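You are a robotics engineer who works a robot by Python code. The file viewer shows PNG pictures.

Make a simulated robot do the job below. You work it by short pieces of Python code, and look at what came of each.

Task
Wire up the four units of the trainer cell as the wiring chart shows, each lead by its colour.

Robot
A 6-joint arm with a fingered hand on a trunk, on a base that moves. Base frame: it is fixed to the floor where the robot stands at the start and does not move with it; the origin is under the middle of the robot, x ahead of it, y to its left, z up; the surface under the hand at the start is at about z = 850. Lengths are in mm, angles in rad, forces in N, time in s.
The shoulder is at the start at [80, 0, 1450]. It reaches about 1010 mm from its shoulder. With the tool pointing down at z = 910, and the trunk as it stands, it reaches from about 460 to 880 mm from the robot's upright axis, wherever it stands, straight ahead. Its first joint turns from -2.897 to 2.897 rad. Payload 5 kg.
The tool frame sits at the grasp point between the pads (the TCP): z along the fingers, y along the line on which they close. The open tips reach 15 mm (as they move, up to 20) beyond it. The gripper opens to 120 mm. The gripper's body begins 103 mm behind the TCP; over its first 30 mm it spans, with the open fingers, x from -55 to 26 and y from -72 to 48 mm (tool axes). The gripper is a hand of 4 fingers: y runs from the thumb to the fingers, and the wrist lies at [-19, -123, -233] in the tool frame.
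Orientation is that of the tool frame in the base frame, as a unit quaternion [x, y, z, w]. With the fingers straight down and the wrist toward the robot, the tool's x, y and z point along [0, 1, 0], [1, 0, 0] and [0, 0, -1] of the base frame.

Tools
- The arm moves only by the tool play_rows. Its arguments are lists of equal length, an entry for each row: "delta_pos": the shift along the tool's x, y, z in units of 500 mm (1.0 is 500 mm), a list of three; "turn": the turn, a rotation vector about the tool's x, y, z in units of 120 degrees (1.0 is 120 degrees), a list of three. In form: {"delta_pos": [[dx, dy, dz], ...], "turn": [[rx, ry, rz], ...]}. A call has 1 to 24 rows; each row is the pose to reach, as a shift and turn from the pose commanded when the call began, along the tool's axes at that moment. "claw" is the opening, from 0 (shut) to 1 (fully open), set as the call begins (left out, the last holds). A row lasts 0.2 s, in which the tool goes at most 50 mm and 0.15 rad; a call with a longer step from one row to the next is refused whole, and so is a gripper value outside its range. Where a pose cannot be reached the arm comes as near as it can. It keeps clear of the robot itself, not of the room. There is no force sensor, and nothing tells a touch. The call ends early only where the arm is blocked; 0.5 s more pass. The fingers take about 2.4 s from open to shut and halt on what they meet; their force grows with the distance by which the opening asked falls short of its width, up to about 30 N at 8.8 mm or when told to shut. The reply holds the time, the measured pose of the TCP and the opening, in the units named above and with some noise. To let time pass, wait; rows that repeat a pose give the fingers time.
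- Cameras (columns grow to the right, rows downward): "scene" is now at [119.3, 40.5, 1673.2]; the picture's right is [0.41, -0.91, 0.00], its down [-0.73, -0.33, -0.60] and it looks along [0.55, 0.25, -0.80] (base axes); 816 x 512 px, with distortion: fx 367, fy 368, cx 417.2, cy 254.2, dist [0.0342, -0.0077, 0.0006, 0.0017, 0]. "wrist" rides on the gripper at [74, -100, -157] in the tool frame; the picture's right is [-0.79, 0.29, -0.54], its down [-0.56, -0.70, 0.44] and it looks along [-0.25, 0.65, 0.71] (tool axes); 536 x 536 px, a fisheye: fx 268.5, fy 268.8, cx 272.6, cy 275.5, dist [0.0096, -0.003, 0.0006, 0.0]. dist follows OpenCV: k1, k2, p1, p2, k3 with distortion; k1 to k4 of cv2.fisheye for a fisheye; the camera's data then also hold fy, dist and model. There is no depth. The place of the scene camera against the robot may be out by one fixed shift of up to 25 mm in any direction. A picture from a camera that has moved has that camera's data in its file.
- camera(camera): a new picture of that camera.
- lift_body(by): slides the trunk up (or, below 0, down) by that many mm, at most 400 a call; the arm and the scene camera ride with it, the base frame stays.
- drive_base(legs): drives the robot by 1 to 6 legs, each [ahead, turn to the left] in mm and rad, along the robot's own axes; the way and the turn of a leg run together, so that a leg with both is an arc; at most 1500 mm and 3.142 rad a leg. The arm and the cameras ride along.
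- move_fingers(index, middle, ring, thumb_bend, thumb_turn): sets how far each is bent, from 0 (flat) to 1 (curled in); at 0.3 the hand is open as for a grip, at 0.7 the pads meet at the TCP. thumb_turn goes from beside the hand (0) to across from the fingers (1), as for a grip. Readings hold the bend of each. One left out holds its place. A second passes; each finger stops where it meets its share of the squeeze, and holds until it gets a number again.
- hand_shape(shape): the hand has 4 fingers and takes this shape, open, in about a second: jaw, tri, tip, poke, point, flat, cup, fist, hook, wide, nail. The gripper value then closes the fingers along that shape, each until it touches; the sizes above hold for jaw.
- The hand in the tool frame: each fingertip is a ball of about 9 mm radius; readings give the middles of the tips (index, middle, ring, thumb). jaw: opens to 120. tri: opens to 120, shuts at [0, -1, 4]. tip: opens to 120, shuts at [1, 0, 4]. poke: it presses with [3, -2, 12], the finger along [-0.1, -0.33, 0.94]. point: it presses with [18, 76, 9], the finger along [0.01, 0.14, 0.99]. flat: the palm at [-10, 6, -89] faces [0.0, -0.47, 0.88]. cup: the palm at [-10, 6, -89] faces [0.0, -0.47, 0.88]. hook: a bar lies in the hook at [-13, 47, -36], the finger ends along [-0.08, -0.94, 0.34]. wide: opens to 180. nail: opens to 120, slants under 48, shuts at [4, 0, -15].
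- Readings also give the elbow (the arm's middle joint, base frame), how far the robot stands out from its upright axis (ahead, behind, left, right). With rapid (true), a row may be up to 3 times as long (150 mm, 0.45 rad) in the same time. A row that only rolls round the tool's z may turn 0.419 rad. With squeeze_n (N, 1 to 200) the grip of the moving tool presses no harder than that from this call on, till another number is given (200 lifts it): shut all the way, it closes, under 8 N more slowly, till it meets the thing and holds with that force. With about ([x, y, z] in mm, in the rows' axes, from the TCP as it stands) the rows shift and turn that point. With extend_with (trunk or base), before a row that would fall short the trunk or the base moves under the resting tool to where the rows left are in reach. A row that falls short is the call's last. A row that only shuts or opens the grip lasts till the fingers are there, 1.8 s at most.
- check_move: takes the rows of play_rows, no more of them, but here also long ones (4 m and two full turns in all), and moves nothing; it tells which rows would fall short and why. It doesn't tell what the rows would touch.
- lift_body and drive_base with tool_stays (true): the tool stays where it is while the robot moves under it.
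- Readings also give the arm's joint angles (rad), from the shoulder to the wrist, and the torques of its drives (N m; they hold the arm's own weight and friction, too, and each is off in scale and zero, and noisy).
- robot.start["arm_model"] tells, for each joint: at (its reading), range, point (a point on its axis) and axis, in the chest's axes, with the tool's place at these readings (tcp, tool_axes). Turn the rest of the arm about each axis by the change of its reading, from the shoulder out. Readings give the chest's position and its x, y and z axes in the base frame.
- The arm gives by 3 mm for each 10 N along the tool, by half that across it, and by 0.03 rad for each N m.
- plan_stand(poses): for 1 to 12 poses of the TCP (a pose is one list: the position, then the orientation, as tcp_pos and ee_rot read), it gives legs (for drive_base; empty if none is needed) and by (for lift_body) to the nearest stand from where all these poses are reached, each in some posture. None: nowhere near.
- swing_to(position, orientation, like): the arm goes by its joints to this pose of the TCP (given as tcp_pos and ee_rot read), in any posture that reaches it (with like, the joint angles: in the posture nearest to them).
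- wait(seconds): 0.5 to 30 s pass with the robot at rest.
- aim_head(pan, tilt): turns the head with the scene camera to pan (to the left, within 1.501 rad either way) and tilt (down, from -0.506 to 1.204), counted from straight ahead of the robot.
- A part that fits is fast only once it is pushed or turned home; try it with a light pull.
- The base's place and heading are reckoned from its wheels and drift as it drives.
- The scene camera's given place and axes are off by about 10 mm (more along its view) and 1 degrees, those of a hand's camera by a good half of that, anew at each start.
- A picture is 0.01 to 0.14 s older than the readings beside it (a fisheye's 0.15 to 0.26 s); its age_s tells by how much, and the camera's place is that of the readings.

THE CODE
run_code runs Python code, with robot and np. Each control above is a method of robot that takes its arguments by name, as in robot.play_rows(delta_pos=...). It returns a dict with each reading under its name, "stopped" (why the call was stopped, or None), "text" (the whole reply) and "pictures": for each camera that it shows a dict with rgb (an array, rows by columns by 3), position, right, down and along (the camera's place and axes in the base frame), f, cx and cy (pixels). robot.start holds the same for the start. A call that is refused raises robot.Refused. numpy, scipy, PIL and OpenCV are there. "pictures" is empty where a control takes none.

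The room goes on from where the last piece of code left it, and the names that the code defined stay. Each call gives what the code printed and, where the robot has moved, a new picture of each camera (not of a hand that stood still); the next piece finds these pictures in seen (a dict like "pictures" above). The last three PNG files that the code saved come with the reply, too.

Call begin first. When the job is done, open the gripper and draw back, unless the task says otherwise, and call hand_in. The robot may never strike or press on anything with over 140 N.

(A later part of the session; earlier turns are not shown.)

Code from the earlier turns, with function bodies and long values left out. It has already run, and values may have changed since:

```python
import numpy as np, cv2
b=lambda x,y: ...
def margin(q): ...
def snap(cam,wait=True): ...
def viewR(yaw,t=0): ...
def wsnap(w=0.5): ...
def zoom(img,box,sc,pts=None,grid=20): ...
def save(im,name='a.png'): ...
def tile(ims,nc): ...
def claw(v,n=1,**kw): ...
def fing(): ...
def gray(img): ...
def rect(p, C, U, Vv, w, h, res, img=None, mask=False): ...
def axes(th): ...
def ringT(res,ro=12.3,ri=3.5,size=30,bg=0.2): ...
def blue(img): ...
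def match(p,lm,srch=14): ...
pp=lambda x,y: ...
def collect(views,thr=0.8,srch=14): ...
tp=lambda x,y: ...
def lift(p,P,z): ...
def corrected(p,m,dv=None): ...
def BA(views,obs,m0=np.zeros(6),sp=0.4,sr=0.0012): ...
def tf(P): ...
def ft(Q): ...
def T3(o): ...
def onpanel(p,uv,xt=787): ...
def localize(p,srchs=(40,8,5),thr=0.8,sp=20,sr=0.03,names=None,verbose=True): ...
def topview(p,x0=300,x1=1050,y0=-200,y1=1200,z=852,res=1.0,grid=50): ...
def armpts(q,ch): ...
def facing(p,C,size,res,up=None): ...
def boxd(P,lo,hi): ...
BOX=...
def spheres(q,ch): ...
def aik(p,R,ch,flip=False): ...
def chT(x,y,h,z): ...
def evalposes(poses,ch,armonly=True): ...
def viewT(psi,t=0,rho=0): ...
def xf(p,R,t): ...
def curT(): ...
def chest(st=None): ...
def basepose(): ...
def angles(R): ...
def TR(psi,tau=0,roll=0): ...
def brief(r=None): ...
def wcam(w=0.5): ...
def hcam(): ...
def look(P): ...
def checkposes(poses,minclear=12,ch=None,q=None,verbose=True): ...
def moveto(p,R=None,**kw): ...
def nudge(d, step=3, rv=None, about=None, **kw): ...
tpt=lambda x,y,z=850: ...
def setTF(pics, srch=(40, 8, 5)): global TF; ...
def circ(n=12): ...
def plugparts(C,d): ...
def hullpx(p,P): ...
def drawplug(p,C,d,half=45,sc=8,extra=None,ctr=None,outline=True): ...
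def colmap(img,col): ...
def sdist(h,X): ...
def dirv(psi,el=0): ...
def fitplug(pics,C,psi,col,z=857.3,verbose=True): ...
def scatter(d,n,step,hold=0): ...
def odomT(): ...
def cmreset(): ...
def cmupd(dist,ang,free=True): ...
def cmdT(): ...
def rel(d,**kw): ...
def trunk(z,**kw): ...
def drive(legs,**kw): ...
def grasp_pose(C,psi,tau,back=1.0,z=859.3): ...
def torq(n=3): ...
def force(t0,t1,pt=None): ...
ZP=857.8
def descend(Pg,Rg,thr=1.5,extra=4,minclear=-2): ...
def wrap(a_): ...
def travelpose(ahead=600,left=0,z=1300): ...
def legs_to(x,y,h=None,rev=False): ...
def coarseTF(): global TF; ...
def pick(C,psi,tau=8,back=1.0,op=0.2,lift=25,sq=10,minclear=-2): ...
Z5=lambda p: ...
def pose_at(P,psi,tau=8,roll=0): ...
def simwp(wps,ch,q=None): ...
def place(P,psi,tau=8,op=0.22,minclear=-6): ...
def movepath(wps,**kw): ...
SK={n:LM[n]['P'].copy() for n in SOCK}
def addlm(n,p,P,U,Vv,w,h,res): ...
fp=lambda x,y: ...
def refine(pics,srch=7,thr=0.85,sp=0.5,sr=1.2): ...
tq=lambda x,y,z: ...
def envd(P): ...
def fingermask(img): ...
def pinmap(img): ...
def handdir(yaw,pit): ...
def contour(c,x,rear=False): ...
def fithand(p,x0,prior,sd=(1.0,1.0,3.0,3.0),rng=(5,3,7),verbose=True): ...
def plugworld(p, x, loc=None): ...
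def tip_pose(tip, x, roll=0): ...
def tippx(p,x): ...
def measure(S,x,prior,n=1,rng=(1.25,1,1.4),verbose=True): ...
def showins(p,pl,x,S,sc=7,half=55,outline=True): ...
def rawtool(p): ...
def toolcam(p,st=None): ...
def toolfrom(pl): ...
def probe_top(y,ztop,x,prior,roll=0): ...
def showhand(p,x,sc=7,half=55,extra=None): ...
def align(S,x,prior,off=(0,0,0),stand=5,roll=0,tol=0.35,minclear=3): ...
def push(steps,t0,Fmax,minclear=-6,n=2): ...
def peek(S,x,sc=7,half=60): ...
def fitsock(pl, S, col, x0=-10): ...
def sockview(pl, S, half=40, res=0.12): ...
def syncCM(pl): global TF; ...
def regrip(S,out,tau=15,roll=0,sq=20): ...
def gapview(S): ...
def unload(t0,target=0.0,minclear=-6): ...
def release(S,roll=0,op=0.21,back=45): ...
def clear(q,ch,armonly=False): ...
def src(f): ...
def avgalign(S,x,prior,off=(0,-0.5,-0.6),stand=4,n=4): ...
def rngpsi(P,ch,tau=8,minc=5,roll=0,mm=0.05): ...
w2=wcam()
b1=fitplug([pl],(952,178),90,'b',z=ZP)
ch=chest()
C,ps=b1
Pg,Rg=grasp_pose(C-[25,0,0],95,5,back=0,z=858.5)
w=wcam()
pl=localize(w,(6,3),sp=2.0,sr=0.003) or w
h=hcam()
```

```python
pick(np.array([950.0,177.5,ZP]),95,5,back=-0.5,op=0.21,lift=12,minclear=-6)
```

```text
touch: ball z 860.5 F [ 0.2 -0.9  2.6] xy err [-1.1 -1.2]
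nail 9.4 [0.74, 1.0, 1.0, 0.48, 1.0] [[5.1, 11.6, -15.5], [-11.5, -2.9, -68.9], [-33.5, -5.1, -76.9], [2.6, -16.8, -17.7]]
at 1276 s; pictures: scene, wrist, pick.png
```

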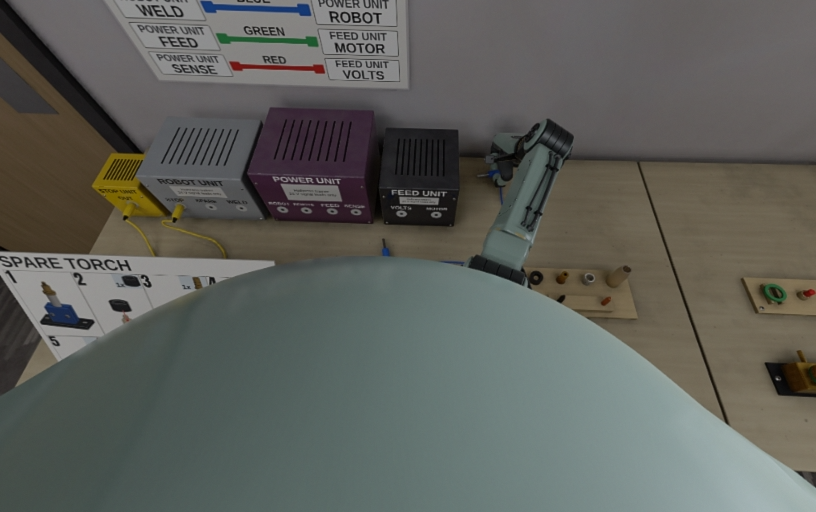

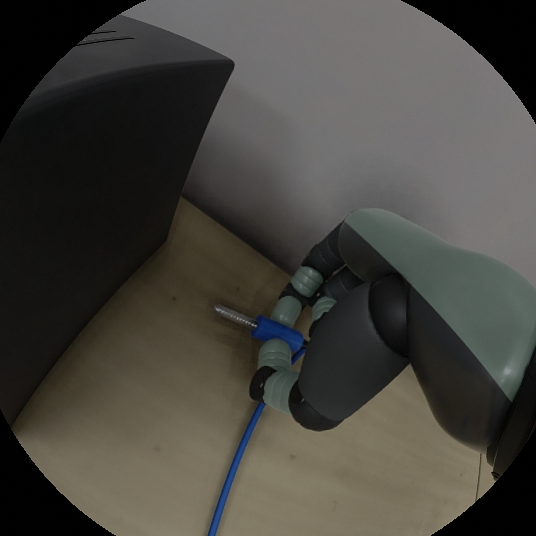

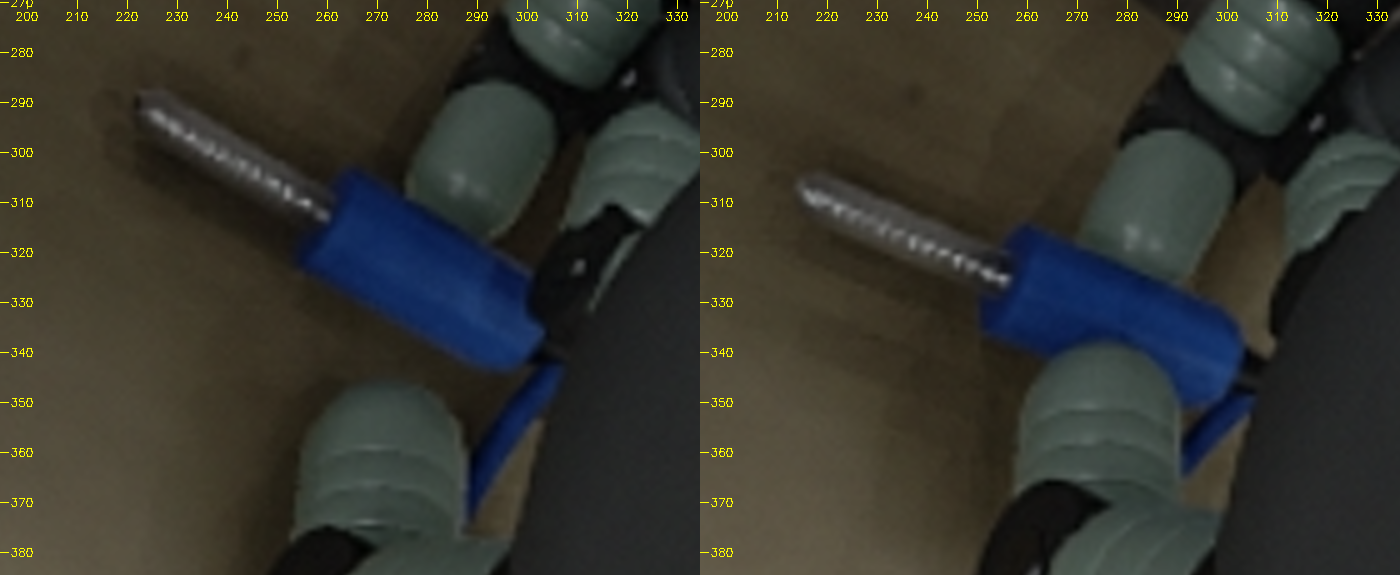

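```python
movepath([pose_at((915,190,880),95,5),pose_at((850,200,910),90,5)],step=12,minclear=-6)
w=wcam(); h=hcam()
save(tile([topview(w,480,900,20,520,856,0.7),topview(h,480,900,20,520,856,0.7)],2))
```

```text
at 1279 s; pictures: scene, wrist, a.png
```

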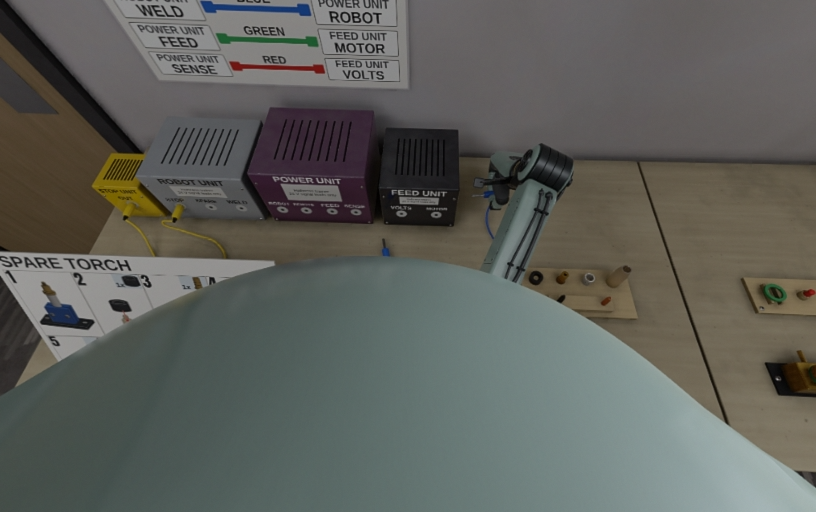

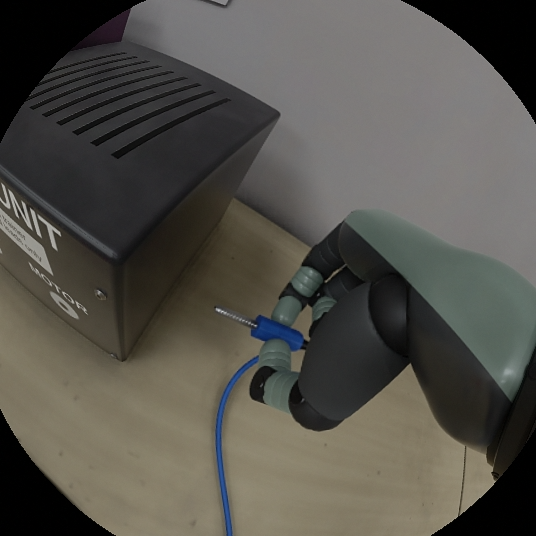

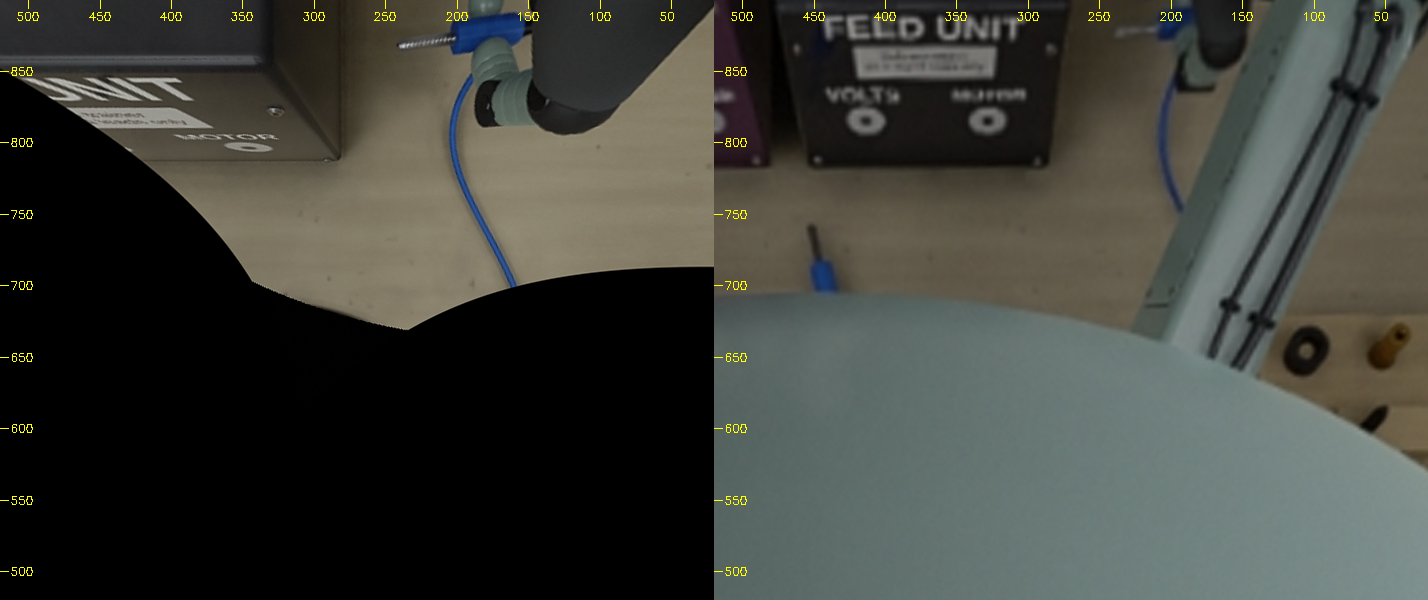

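```python
movepath([pose_at((800,205,975),88,5)],step=12,minclear=-6)
w=wcam()
save(topview(w,480,900,20,520,856,0.6))
```

```text
at 1282 s; pictures: scene, wrist, a.png
```

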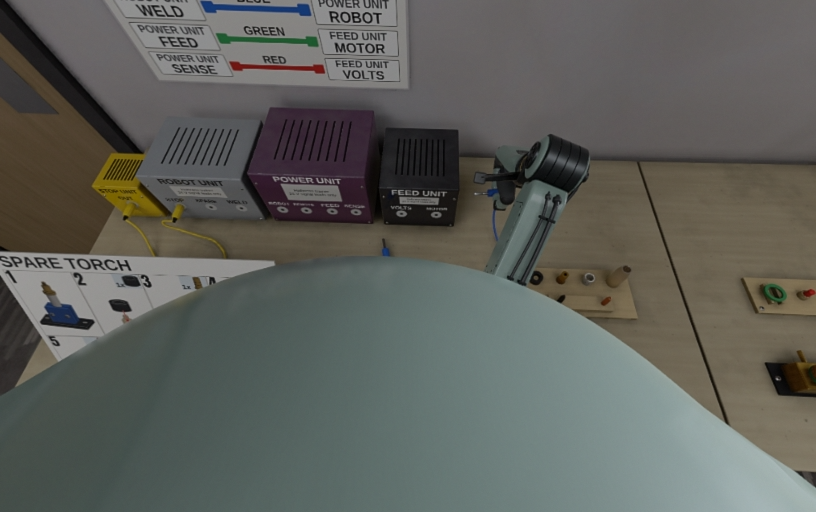

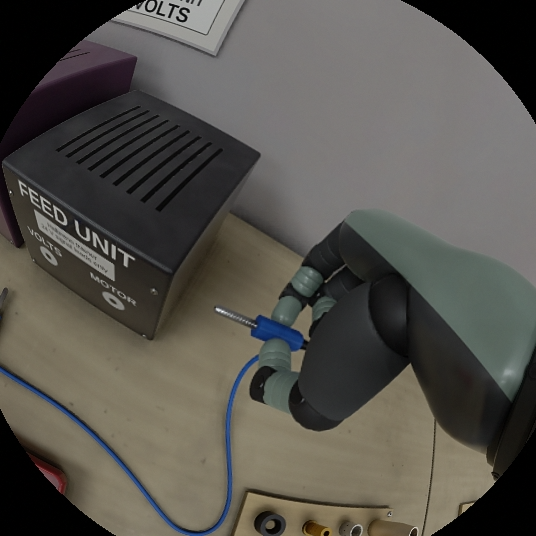

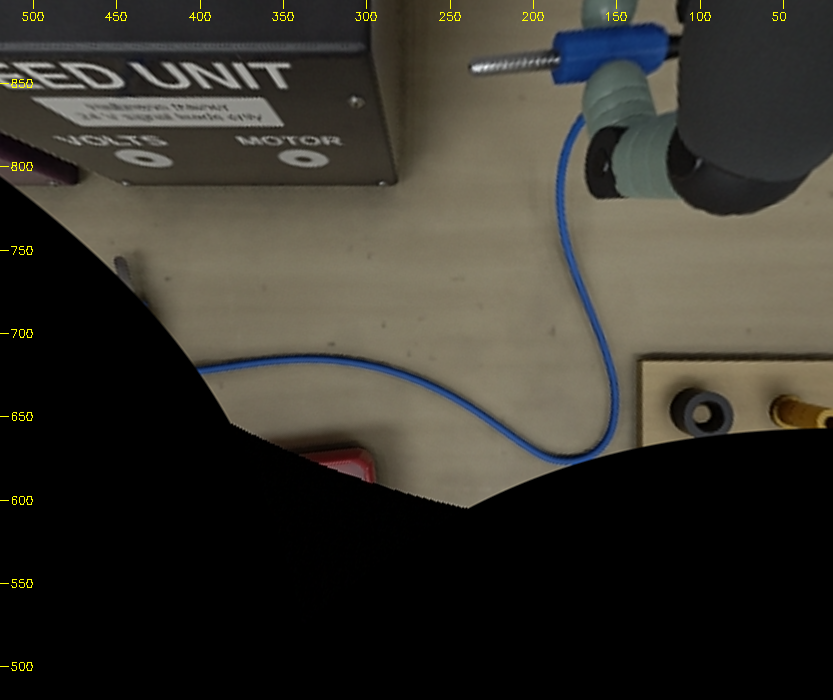

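```python
ch=chT(189,357,0,1450)
for P in [(695,345),(700,345),(695,360)]: print(P,[rngpsi(P,ch,tau=t,minc=-2) for t in (2,4,6)])
movepath([pose_at((745,240,1000),85,5),pose_at((720,320,975),75,5)],step=12,minclear=-3)
w=wcam()
save(topview(w,480,900,20,520,856,0.6))
```

```text
(695, 345) [[[-180, -175], [10, 175]], [[-180, -175], [15, 175]], [[-180, -175], [20, 175]]]
(700, 345) [[[-180, -170], [0, 175]], [[-180, -175], [-5, 175]], [[-180, -175], [5, 175]]]
(695, 360) [[[-180, -170], [10, 175]], [[-180, -175], [15, 175]], [[-180, -175], [20, 175]]]
at 1286 s; pictures: scene, wrist, a.png
```

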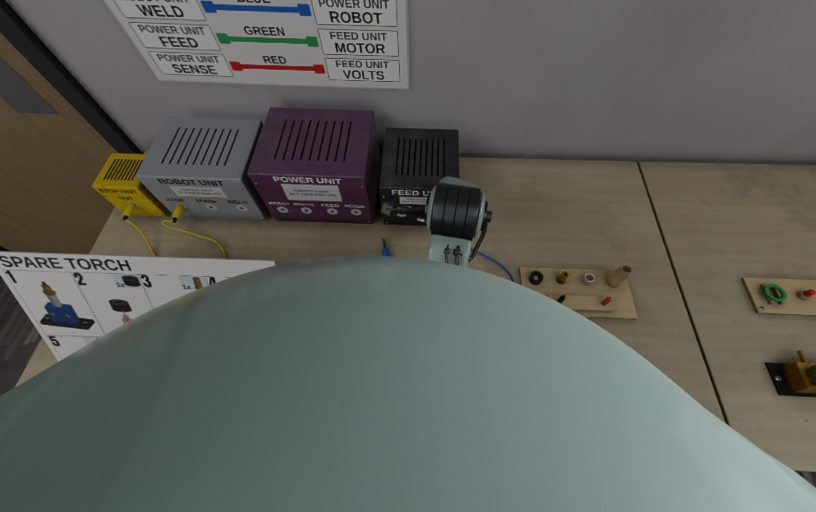

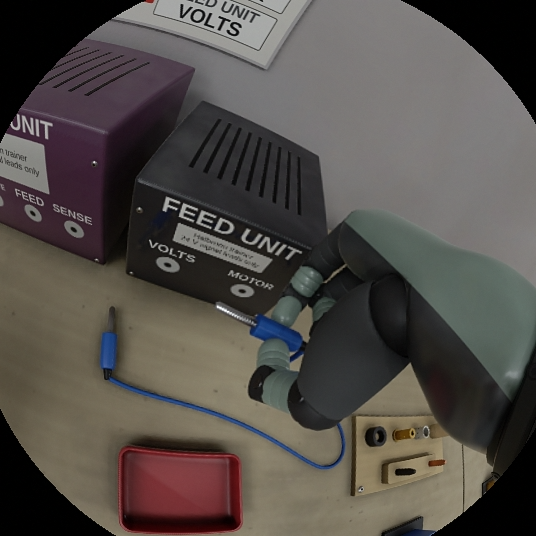

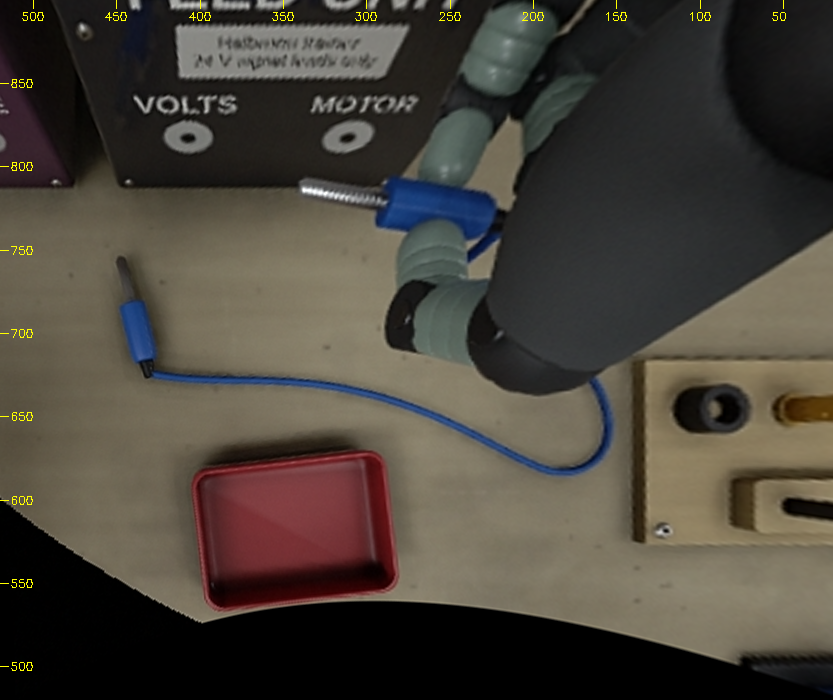

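```python
trunk(1450,tool_stays=True)
movepath([pose_at((712,350,920),45,4),pose_at((704,352,885),5,4)],step=12,astep=0.08,minclear=-3)
place((703,352),5,4)
moveto(*pose_at((700,320,990),70,5),step=25,minclear=0)
w2=wcam(); pl=localize(w2,(4,3),sp=1.0,sr=0.002) or w2
b2=fitplug([pl],(699,436),13,'b',z=ZP); b1=fitplug([pl],(703,352),6,'b',z=ZP)
save(topview(pl,480,900,20,520,856,0.6))
```

```text
down at ball z 860.6 [0.2 0.2 1.9]
loc n 14 med 0.06 out 1 d [-0.071 -0.474 -0.275 -0.126  1.103 -0.547] sd [0.2 0.2 0.1 0.6 0.7 0.4]
plug b [698.9 436.7  13.6] rms 0.07
plug b [700.3 356.6   6.7] rms 0.07
at 1306 s; pictures: scene, wrist, a.png
```

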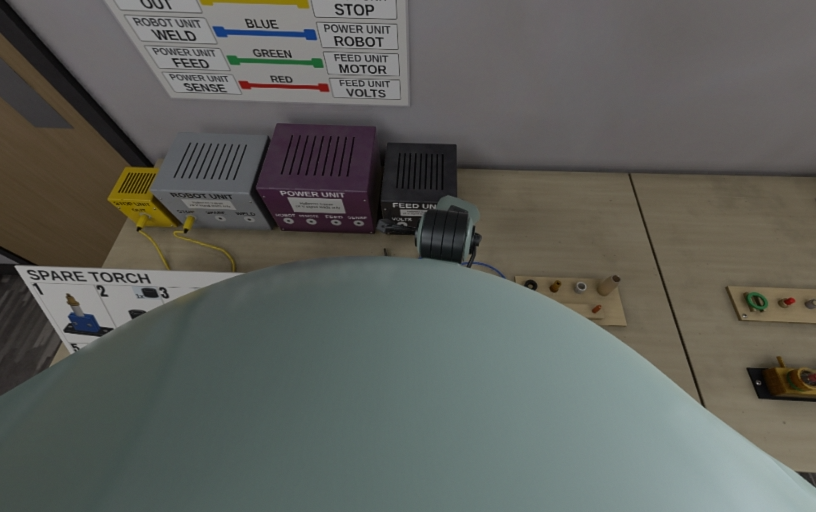

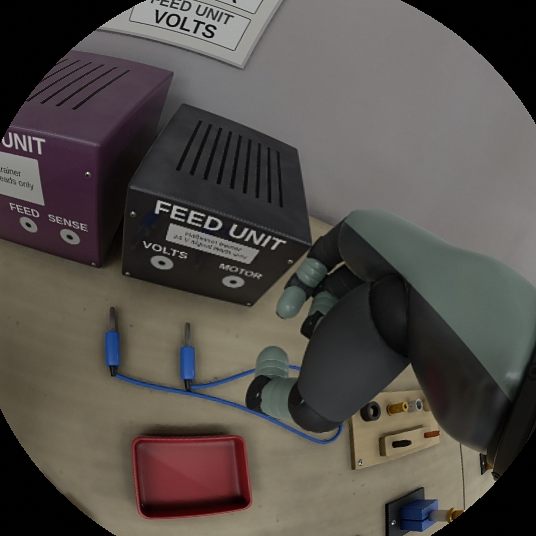

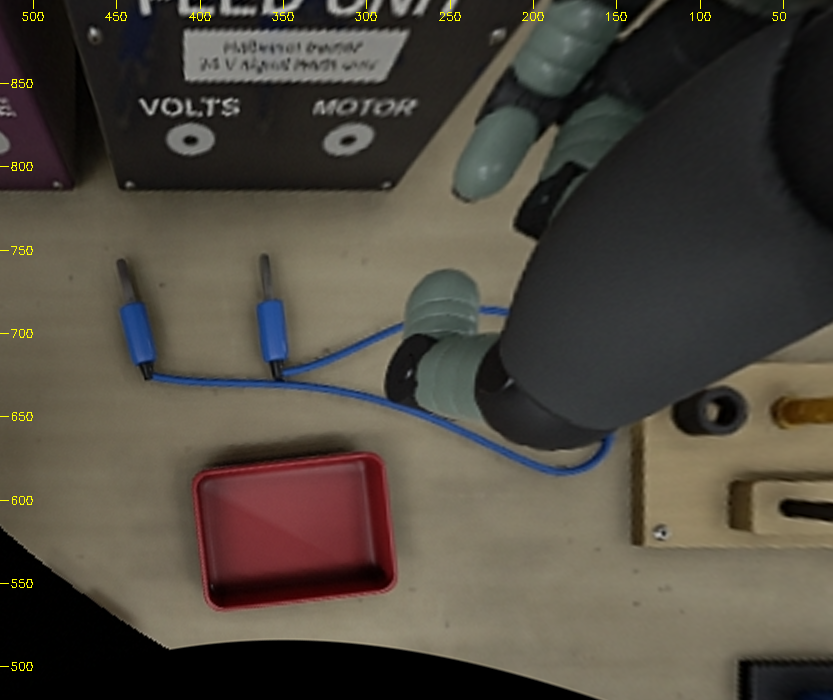

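```python
chL=chT(628,1470,-np.pi/2,1340); ch=chest()
for P in [(670,690),(690,690),(700,680),(670,610),(690,610),(700,610)]:
    print(P,'rev',rngpsi(P,ch,tau=3,minc=-2),'left',[rngpsi(P,chL,tau=t,minc=-2) for t in (8,12)])
print([rngpsi(b[0][:2],ch,tau=t,minc=-3) for b in (b2,b1) for t in (0,3)])
```

```text
(670, 690) rev [[-180, -150], [145, 175]] left [[[-30, 10]], [[-40, 5]]]
(690, 690) rev [[-180, -165], [140, 175]] left [[[-15, 20]], [[-20, 15]]]
(700, 680) rev [[-180, -175], [130, 175]] left [[[-5, 30]], [[-15, 20]]]
(670, 610) rev [[-180, -150], [115, 175]] left [[[-30, 10]], [[-40, 5]]]
(690, 610) rev [[-180, -165], [110, 175]] left [[[-15, 20]], [[-20, 15]]]
(700, 610) rev [[-180, -175], [105, 175]] left [[[-5, 25]], [[-15, 20]]]
[[[-180, -160], [5, 175]], [[-180, -165], [5, 175]], [[-180, -170], [0, 175]], [[-180, -175], [0, 175]]]
at 1306 s; pictures: none, as the robot has not moved
```

```python
C,ps=b2
movepath([pose_at((690,420,1000),130,3),pose_at((690,436,960),190,2)],step=25,astep=0.12,minclear=0)
pick(C,190,2,back=1.5,op=0.21,lift=12,minclear=-3)
```

```text
check BAD (34.3, 'feed', 'hand12') margin -0.09 jump 0.11 [ 0.08  0.28  0.    1.73  0.73 -2.1  -1.46]
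Traceback (most recent call last):
  File "code123", line 2, in <module>
    movepath([pose_at((690,420,1000),130,3),pose_at((690,436,960),190,2)],step=25,astep=0.12,minclear=0)
    ~~~~~~~~^^^^^^^^^^^^^^^^^^^^^^^^^^^^^^^^^^^^^^^^^^^^^^^^^^^^^^^^^^^^^^^^^^^^^^^^^^^^^^^^^^^^^^^^^^^^
  File "code58", line 5, in movepath
    if not ok and not kw.get('dry'): raise RuntimeError('move not done')
                                     ^^^^^^^^^^^^^^^^^^^^^^^^^^^^^^^^^^^
RuntimeError: move not done
at 1306 s; pictures: none, as the robot has not moved
```

```python
for z in (1450,1500,1540,1570):
    ch=chT(189,357,0,z)
    print(z,[(evalposes([pose_at(P,ps_,2)],ch,False)[1].__round__(2)) for P,ps_ in [((699,437,900),190),((699,437,859),190),((700,357,900),186),((680,690,859),180),((680,690,905),180),((680,600,905),180)]])
```

```text
1450 [np.float64(0.06), np.float64(0.15), np.float64(-0.0), np.float64(0.56), np.float64(0.45), np.float64(0.33)]
1500 [np.float64(0.17), np.float64(0.27), np.float64(0.11), np.float64(0.69), np.float64(0.57), np.float64(0.44)]
1540 [np.float64(0.27), np.float64(0.37), np.float64(0.21), np.float64(0.79), np.float64(0.67), np.float64(0.54)]
1570 [np.float64(0.34), np.float64(0.46), np.float64(0.29), np.float64(0.68), np.float64(0.75), np.float64(0.61)]
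at 1306 s; pictures: none, as the robot has not moved
```

```python
trunk(1520,tool_stays=True)
C,ps=b2
movepath([pose_at((690,420,980),130,3),pose_at((694,436,925),190,2)],step=25,astep=0.12,minclear=0)
pick(C,190,2,back=1.5,op=0.21,lift=12,minclear=-3)
```

```text
touch: ball z 860.1 F [-0.   0.5  4.3] xy err [-0.5  1.2]
nail 10.5 [0.74, 1.0, 1.0, 0.48, 1.0] [[5.1, 13.5, -14.4], [-10.8, -2.6, -69.4], [-33.5, -5.1, -76.6], [2.7, -17.7, -17.6]]
at 1325 s; pictures: scene, wrist, pick.png
```

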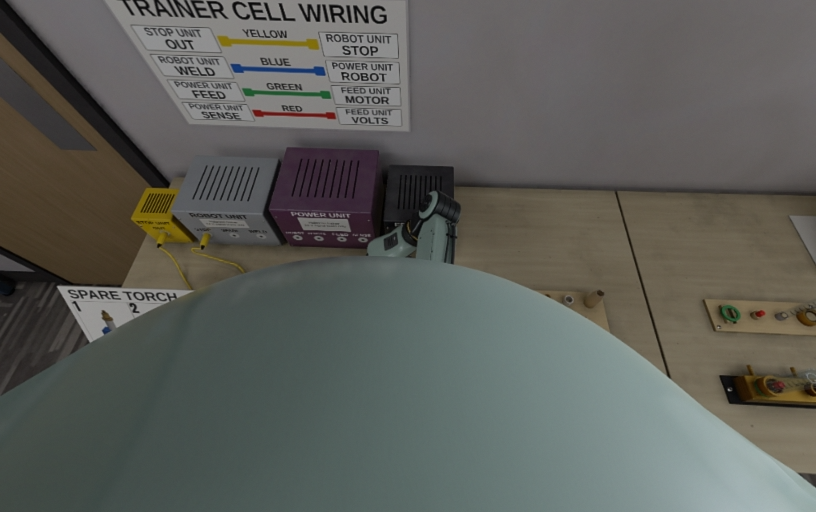

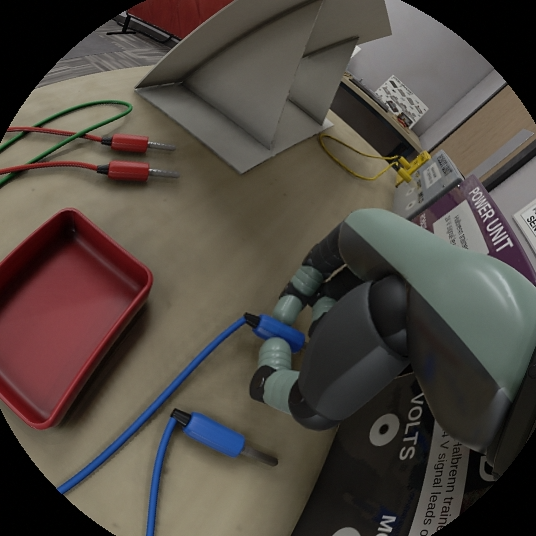

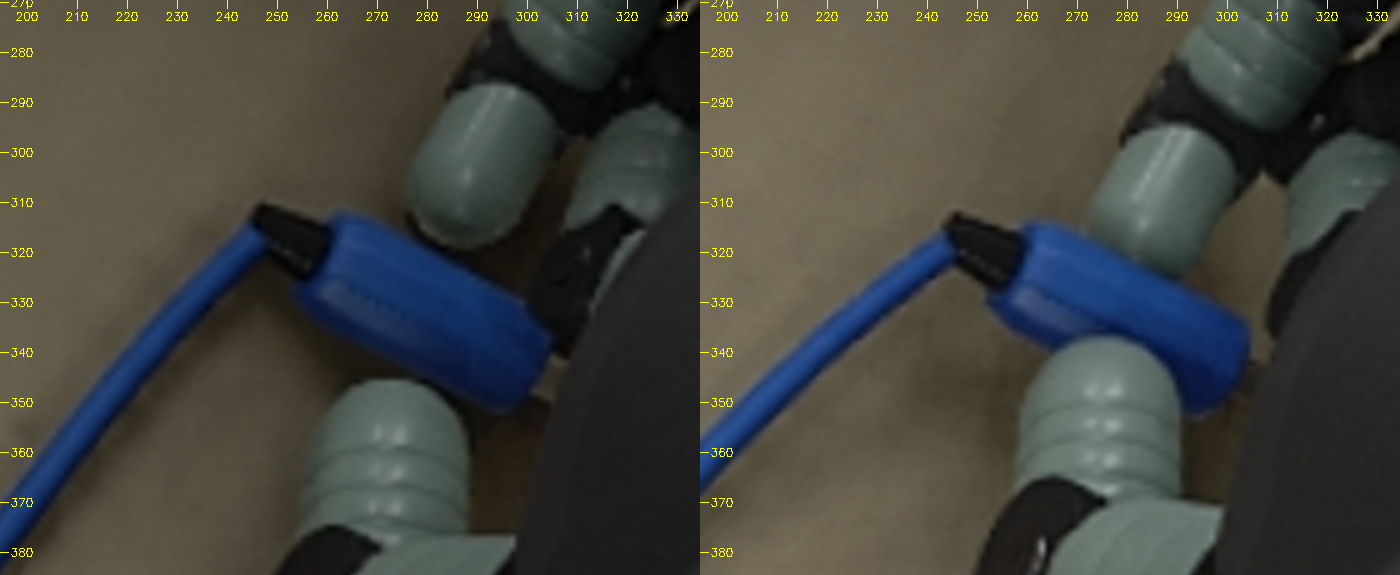

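```python
movepath([pose_at((692,500,872),182,2),pose_at((690,580,872),178,2)],step=12,minclear=-2)
w=wcam()
movepath([pose_at((682,690,872),175,2)],step=12,minclear=-2)
place((682,690),175,2,minclear=-3)
w2=wcam()
save(tile([w['rgb'],w2['rgb']],2))
```

```text
down at ball z 860.3 [-0.8  0.2  2.5]
at 1344 s; pictures: scene, wrist, a.png
```

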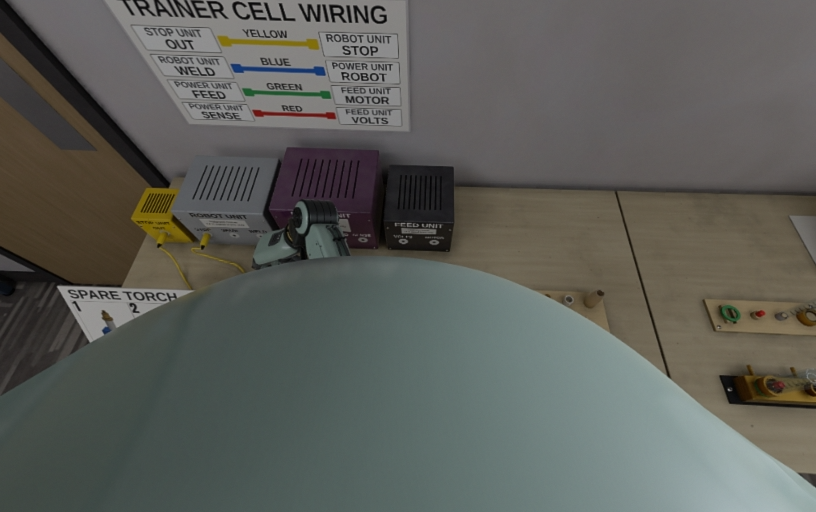

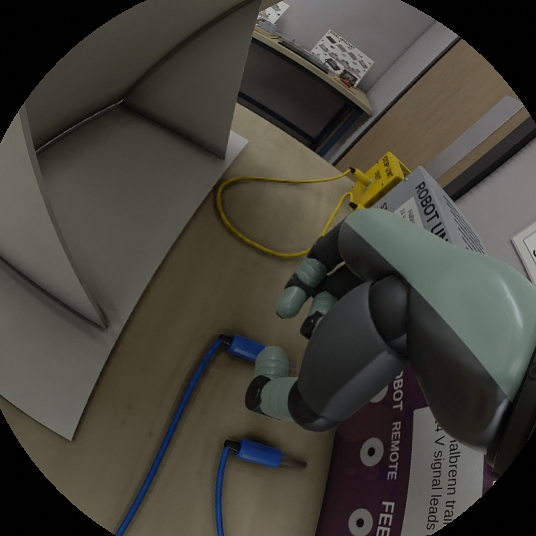

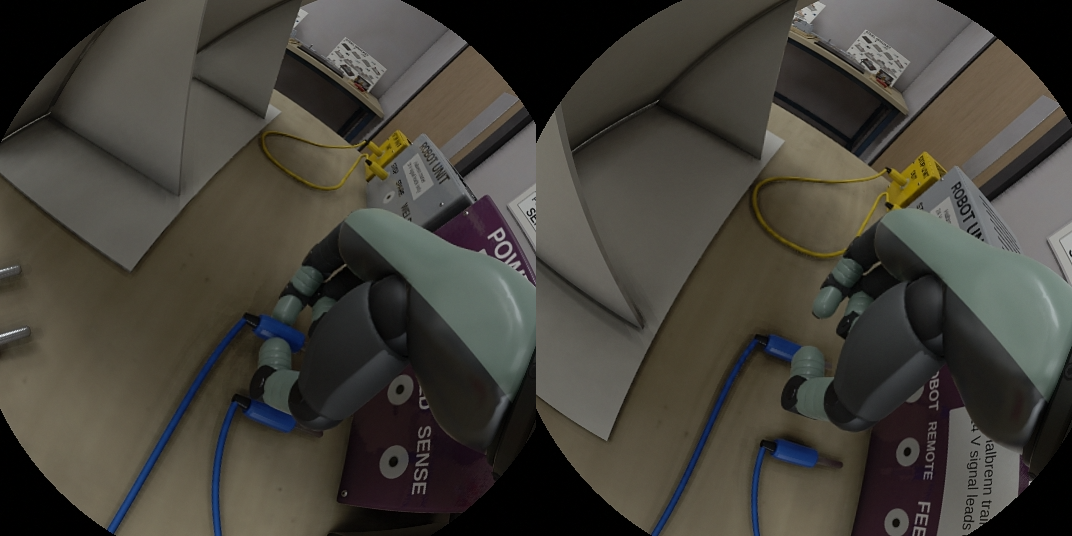

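```python
pl=localize(w2,(4,3),sp=1.0,sr=0.002) or w2
im1=topview(pl,560,800,480,780,857,0.5)
movepath([pose_at((690,600,960),150,3),pose_at((690,470,1010),110,5),pose_at((690,420,1050),90,5)],step=25,minclear=0)
w3=wcam(); pl3=localize(w3,(4,3),sp=1.0,sr=0.002) or w3
save(tile([im1,topview(pl3,480,800,200,780,857,0.7)],2))
```

```text
loc n 4 med 0.1 out 0 d [ 0.985 -1.363 -1.078 -0.169  0.277 -0.825] sd [0.3 0.2 0.2 0.8 1.4 0.6]
loc n 30 med 0.06 out 0 d [-0.244 -0.379 -0.819  0.543 -0.054 -0.585] sd [0.1 0.2 0.2 0.3 0.4 0.3]
at 1348 s; pictures: scene, wrist, a.png
```

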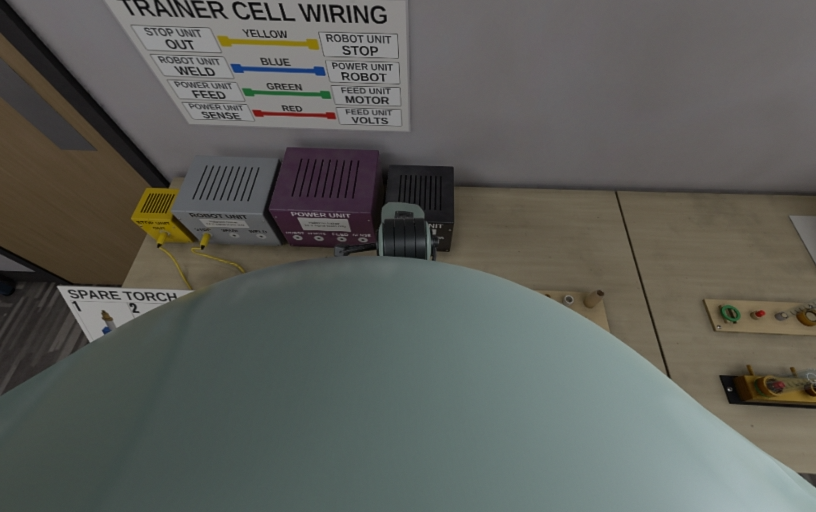

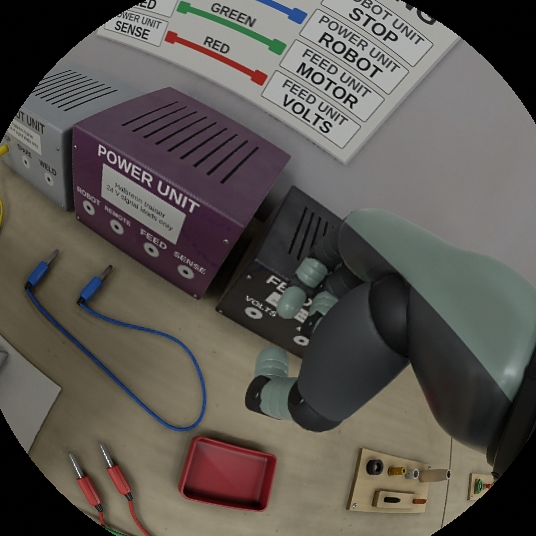

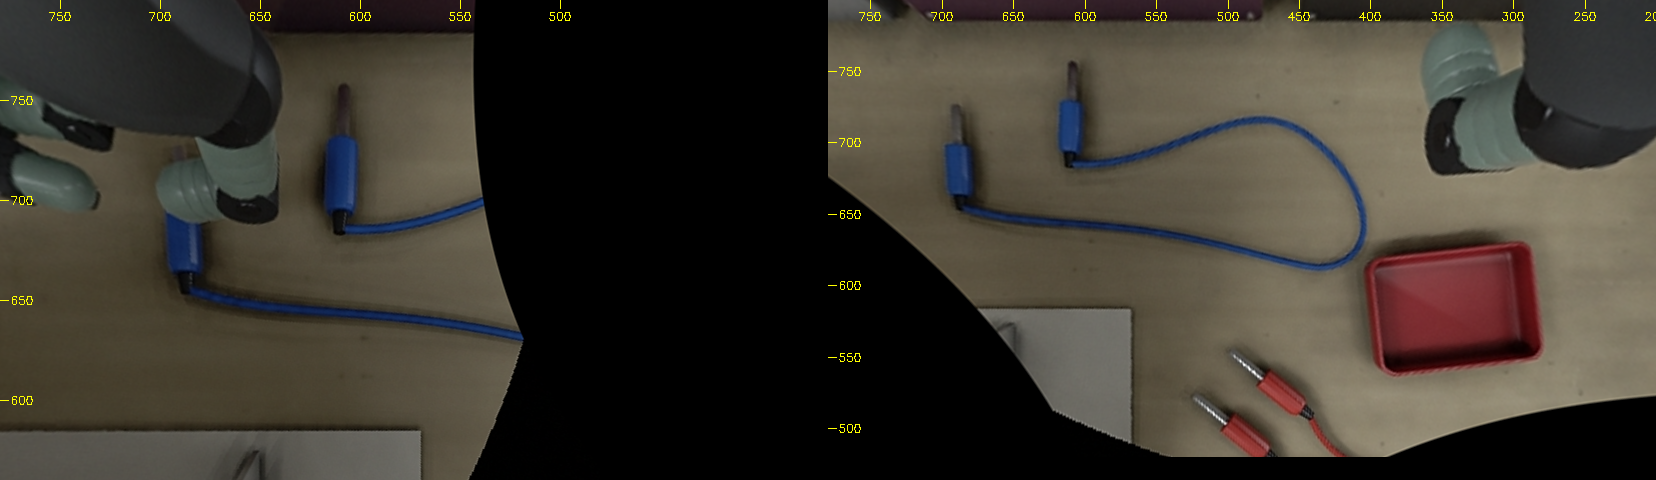

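```python
b2=fitplug([pl3],(681,688),4,'b',z=ZP); b1=fitplug([pl3],(711,609),-1,'b',z=ZP)
def tryto(p,R,**kw):
    if movepath([(p,R)],dry=True,**{k:v for k,v in kw.items()}): return moveto(p,R,**kw)
    return False
tryto(*pose_at((600,230,1010),120,5),step=25,minclear=5)
wa=wcam(); pa=localize(wa,(4,3),sp=1.0,sr=0.002) or wa
tryto(*pose_at((590,330,980),150,5),step=25,minclear=5)
wb=wcam(); pb=localize(wb,(4,3),sp=1.0,sr=0.002) or wb
save(tile([topview(pa,300,760,80,640,856,0.6),topview(pb,300,760,80,640,856,0.6)],2)); brief()
```

```text
plug b [680.  687.3   3.3] rms 0.08
plug b [710.3 609.6  -1.8] rms 0.11
check ok (85.3, 'feed', 'hand10') margin 0.20 jump 0.14 [ 0.74 -0.07  0.    2.08  0.66 -1.81 -1.01]
loc n 33 med 0.05 out 0 d [-0.436 -1.433 -0.351  0.031 -0.904 -2.21 ] sd [0.2 0.2 0.2 0.4 0.5 0.3]
check ok (107.6, 'tray', 'hand10') margin 0.12 jump 0.05 [ 0.48 -0.09  0.    2.01  0.69 -1.89 -1.27]
loc n 25 med 0.05 out 0 d [ 0.537  0.198 -1.068  0.325 -1.662 -1.308] sd [0.3 0.3 0.4 0.5 0.5 0.5]
t 1353.4 tcp [590.5 328.9 964.8] psi,tau,roll [150.3   5.1   0. ] q [0.483, -0.093, 0.0, 2.016, 0.691, -1.899, -1.265] grip 26.9 base [ 190.44  356.5    -0.   1524.4 ]
at 1353 s; pictures: scene, wrist, a.png
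```

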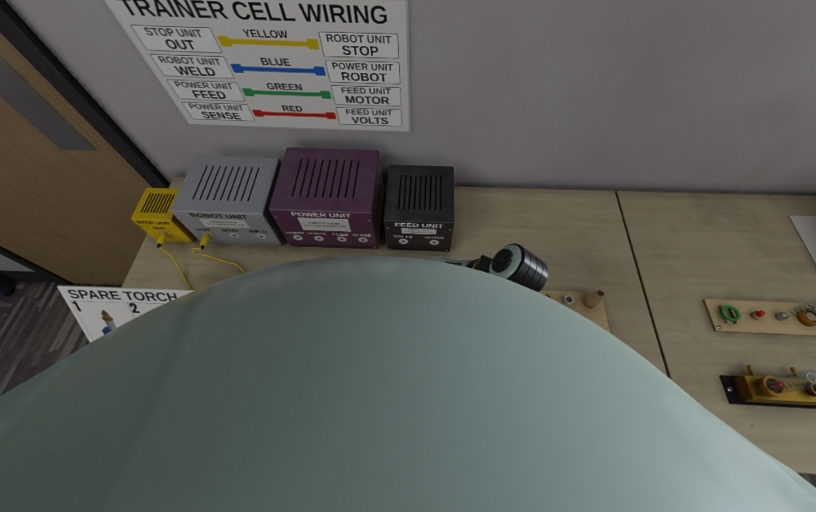

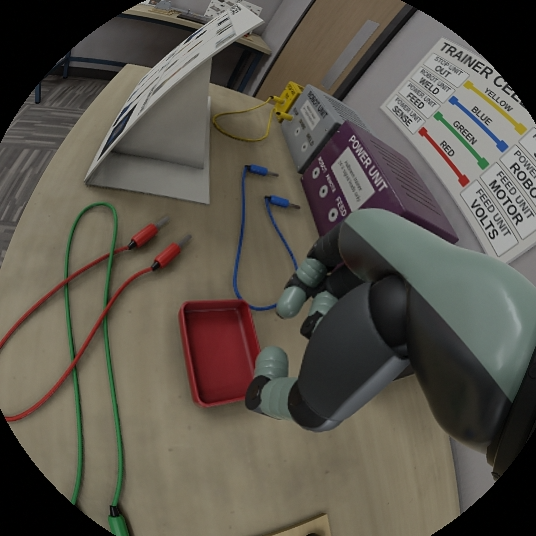

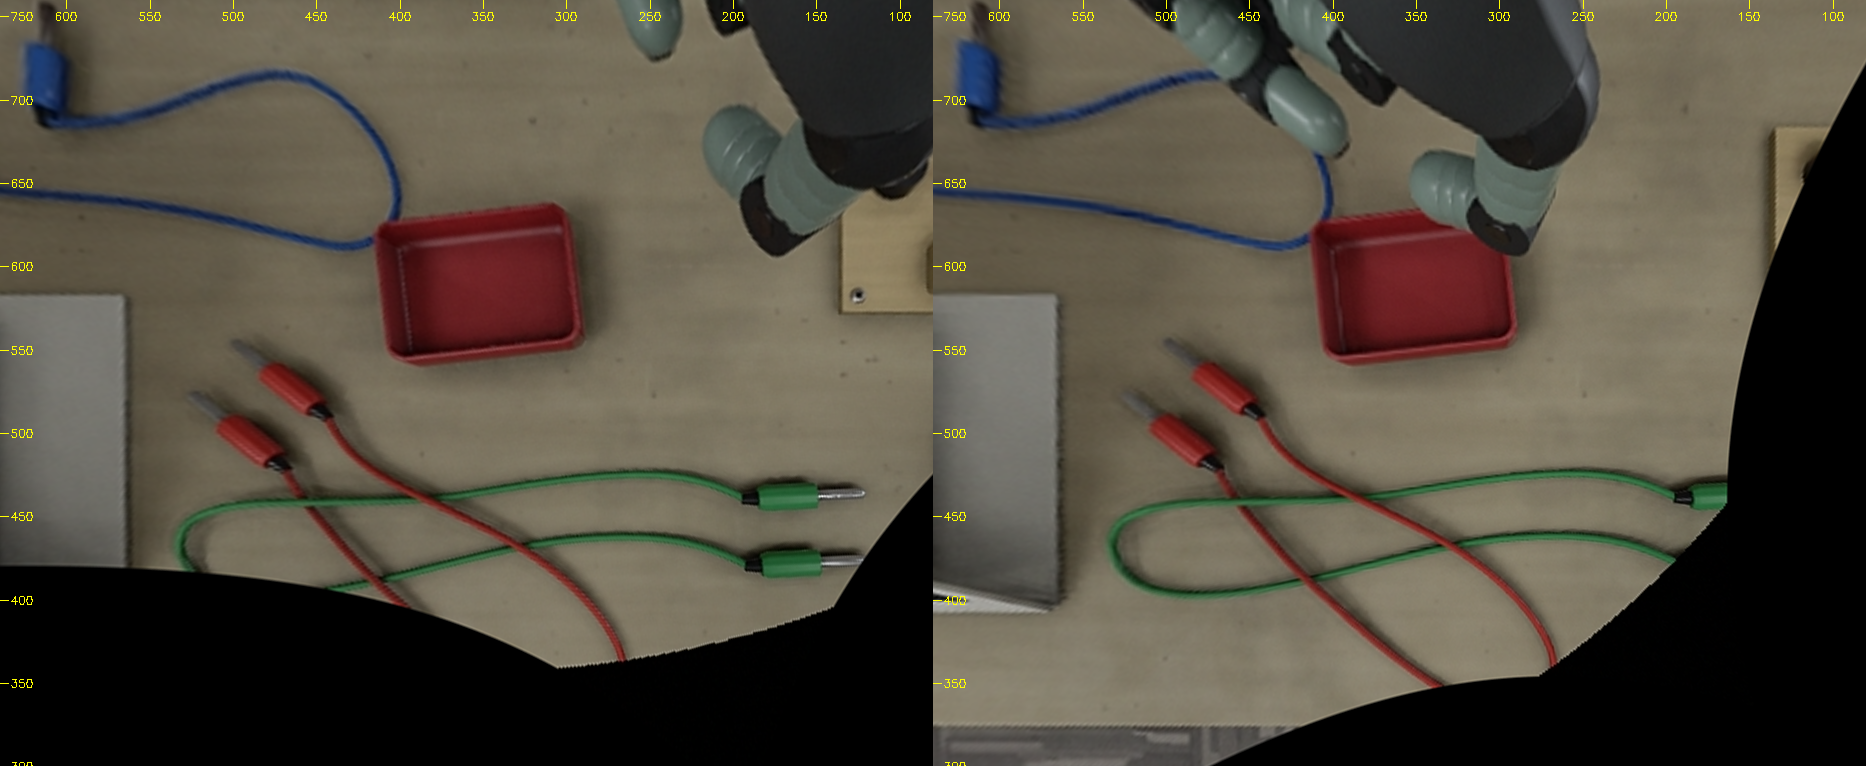

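```python
r1=fitplug([pa,pb],(529,466),50,'r',z=ZP); r2=fitplug([pa,pb],(498,492),50,'r',z=ZP)
g1=fitplug([pa],(461,167),-88,'g',z=ZP); g2=fitplug([pa],(421,165),-88,'g',z=ZP)
BOX['tray']=((543,290,850),(632,406,872))
def ev(poses,ch,skip=('table',)):
    out=(1e9,);m=9
    for p,R in poses:
        q=aik(np.array(p,float),R,ch)
        if q is None: return None,-1
        m=min(m,margin(q),q[3]-0.3); S_,R_,Nn=spheres(q,ch)
        for k,d in envd(S_).items():
            if k in skip: continue
            d=d-R_; i=np.argmin(d)
            if d[i]<out[0]: out=(round(float(d[i]),1),k,Nn[i])
    return out,round(float(m),2)
for ch in (chT(190,357,0,1520),chT(190,357,0,1570),chT(100,357,0,1500)):
    print(ch[0])
    for psi,tau in [(50,13),(58,13),(62,15),(66,13),(66,16),(215,3),(230,3)]:
        print('  ',psi,tau,[ev([pose_at(r[0]+[0,0,dz],psi,tau) for dz in (1,45)],ch) for r in (r1,r2)])
ch=chest()
for n in ('VOLTS','MOTOR','SENSE','FEED'):
    print(n,[(ro,)+ev([pose_at(SK[n]-[dx,0,0],0,13,ro) for dx in (22,75)],ch) for ro in (0,15,30,40,50)])
```

```text
plug r [526.7 463.1  52.4] rms 0.17
plug r [495.9 488.1  52.7] rms 0.17
plug g [461.7 168.3 -87.4] rms 0.15
plug g [422.  166.3 -87.9] rms 0.17
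[ 190.  357. 1520.]
   50 13 [((-3.1, 'sign', 'hand15'), 0.48), ((16.5, 'sign', 'hand15'), 0.48)]
   58 13 [((6.9, 'tray', 'hand12'), 0.46), ((27.2, 'sign', 'hand15'), 0.46)]
   62 15 [((2.9, 'tray', 'hand12'), 0.45), ((35.1, 'tray', 'hand12'), 0.45)]
   66 13 [((1.3, 'tray', 'hand12'), 0.44), ((32.1, 'tray', 'hand12'), 0.44)]
   66 16 [((-0.6, 'tray', 'hand12'), 0.45), ((31.3, 'tray', 'hand12'), 0.44)]
   215 3 [((14.8, 'tray', 'hand8'), -0.03), ((31.6, 'sign', 'hand4'), 0.02)]
   230 3 [((22.4, 'tray', 'hand8'), -0.13), ((21.9, 'sign', 'hand4'), -0.09)]
[ 190.  357. 1570.]
   50 13 [((-3.1, 'sign', 'hand15'), 0.64), ((16.5, 'sign', 'hand15'), 0.6)]
   58 13 [((6.9, 'tray', 'hand12'), 0.62), ((27.2, 'sign', 'hand15'), 0.62)]
   62 15 [((2.9, 'tray', 'hand12'), 0.6), ((35.1, 'tray', 'hand12'), 0.59)]
   66 13 [((1.3, 'tray', 'hand12'), 0.6), ((32.1, 'tray', 'hand12'), 0.59)]
   66 16 [((-0.6, 'tray', 'hand12'), 0.58), ((31.3, 'tray', 'hand12'), 0.57)]
   215 3 [((14.8, 'tray', 'hand8'), 0.09), ((31.6, 'sign', 'hand4'), 0.14)]
   230 3 [((22.5, 'tray', 'hand8'), 0.0), ((21.9, 'sign', 'hand4'), 0.04)]
[ 100.  357. 1500.]
   50 13 [((-3.1, 'sign', 'hand15'), 0.53), ((16.5, 'sign', 'hand15'), 0.51)]
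   58 13 [((6.9, 'tray', 'hand12'), 0.51), ((27.2, 'sign', 'hand15'), 0.49)]
   62 15 [((2.9, 'tray', 'hand12'), 0.5), ((35.0, 'tray', 'hand12'), 0.47)]
   66 13 [((1.3, 'tray', 'hand12'), 0.49), ((32.1, 'tray', 'hand12'), 0.47)]
   66 16 [((-0.6, 'tray', 'hand12'), 0.49), ((31.2, 'tray', 'hand12'), 0.47)]
   215 3 [((14.8, 'tray', 'hand8'), -0.05), ((31.6, 'sign', 'hand4'), -0.03)]
   230 3 [((22.4, 'tray', 'hand8'), -0.14), ((21.9, 'sign', 'hand4'), -0.13)]
VOLTS [(0, (9.3, 'feed', 'hand9'), 0.29), (15, (9.3, 'feed', 'hand9'), 0.36), (30, (9.3, 'feed', 'hand9'), 0.42), (40, (9.3, 'feed', 'hand9'), 0.44), (50, (9.3, 'feed', 'hand9'), 0.46)]
MOTOR [(0, (9.3, 'feed', 'hand9'), 0.4), (15, (9.9, 'feed', 'hand10'), 0.44), (30, (10.0, 'feed', 'hand10'), 0.45), (40, (10.0, 'feed', 'hand10'), 0.44), (50, (10.0, 'feed', 'hand10'), 0.41)]
SENSE [(0, (-33.6, 'sign', 'fore'), 0.19), (15, (-2.8, 'sign', 'fore'), 0.28), (30, (9.5, 'feed', 'hand9'), 0.38), (40, (9.3, 'feed', 'hand9'), 0.45), (50, (9.3, 'feed', 'hand9'), 0.52)]
FEED [(0, (-44.2, 'sign', 'fore'), 0.17), (15, (-32.7, 'sign', 'fore'), 0.26), (30, (4.1, 'sign', 'fore'), 0.37), (40, (9.3, 'power', 'hand9'), 0.46), (50, (9.3, 'power', 'hand9'), 0.54)]
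at 1353 s; pictures: none, as the robot has not moved
```

```python
C,ps=r1
Pg,Rg=grasp_pose(C,64,13,back=4,z=858.5)
claw(0.18,n=2)
movepath([pose_at((545,350,950),90,10),pose_at((535,400,915),64,13),(Pg+[0,0,40],Rg)],step=20,astep=0.1,minclear=0)
w=wcam(); pl=localize(w,(4,3),sp=1.0,sr=0.002) or w; print(toolfrom(pl)[0]-cmdT()[0])
print(fitplug([pl],C[:2],ps,'r',z=ZP),fitplug([w],C[:2],ps,'r',z=ZP)); fing()
```

```text
t 1355.8 tcp [571.5 336.7 951.4] psi,tau,roll [123.3   7.2  -0.6] q [0.524, -0.29, 0.0, 2.142, 0.632, -1.611, -0.958] grip 21.9 base [ 188.31  357.09   -0.   1522.8 ]
  !! out of reach, approached as far as the arm can row 6 (row 6: the arm would meet the robot's body; short by 6.0 mm and 0.105 rad)
Traceback (most recent call last):
  File "code130", line 4, in <module>
    movepath([pose_at((545,350,950),90,10),pose_at((535,400,915),64,13),(Pg+[0,0,40],Rg)],step=20,astep=0.1,minclear=0)
    ~~~~~~~~^^^^^^^^^^^^^^^^^^^^^^^^^^^^^^^^^^^^^^^^^^^^^^^^^^^^^^^^^^^^^^^^^^^^^^^^^^^^^^^^^^^^^^^^^^^^^^^^^^^^^^^^^^^
  File "code58", line 5, in movepath
    if not ok and not kw.get('dry'): raise RuntimeError('move not done')
                                     ^^^^^^^^^^^^^^^^^^^^^^^^^^^^^^^^^^^
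RuntimeError: move not done
at 1356 s; pictures: scene, wrist
```

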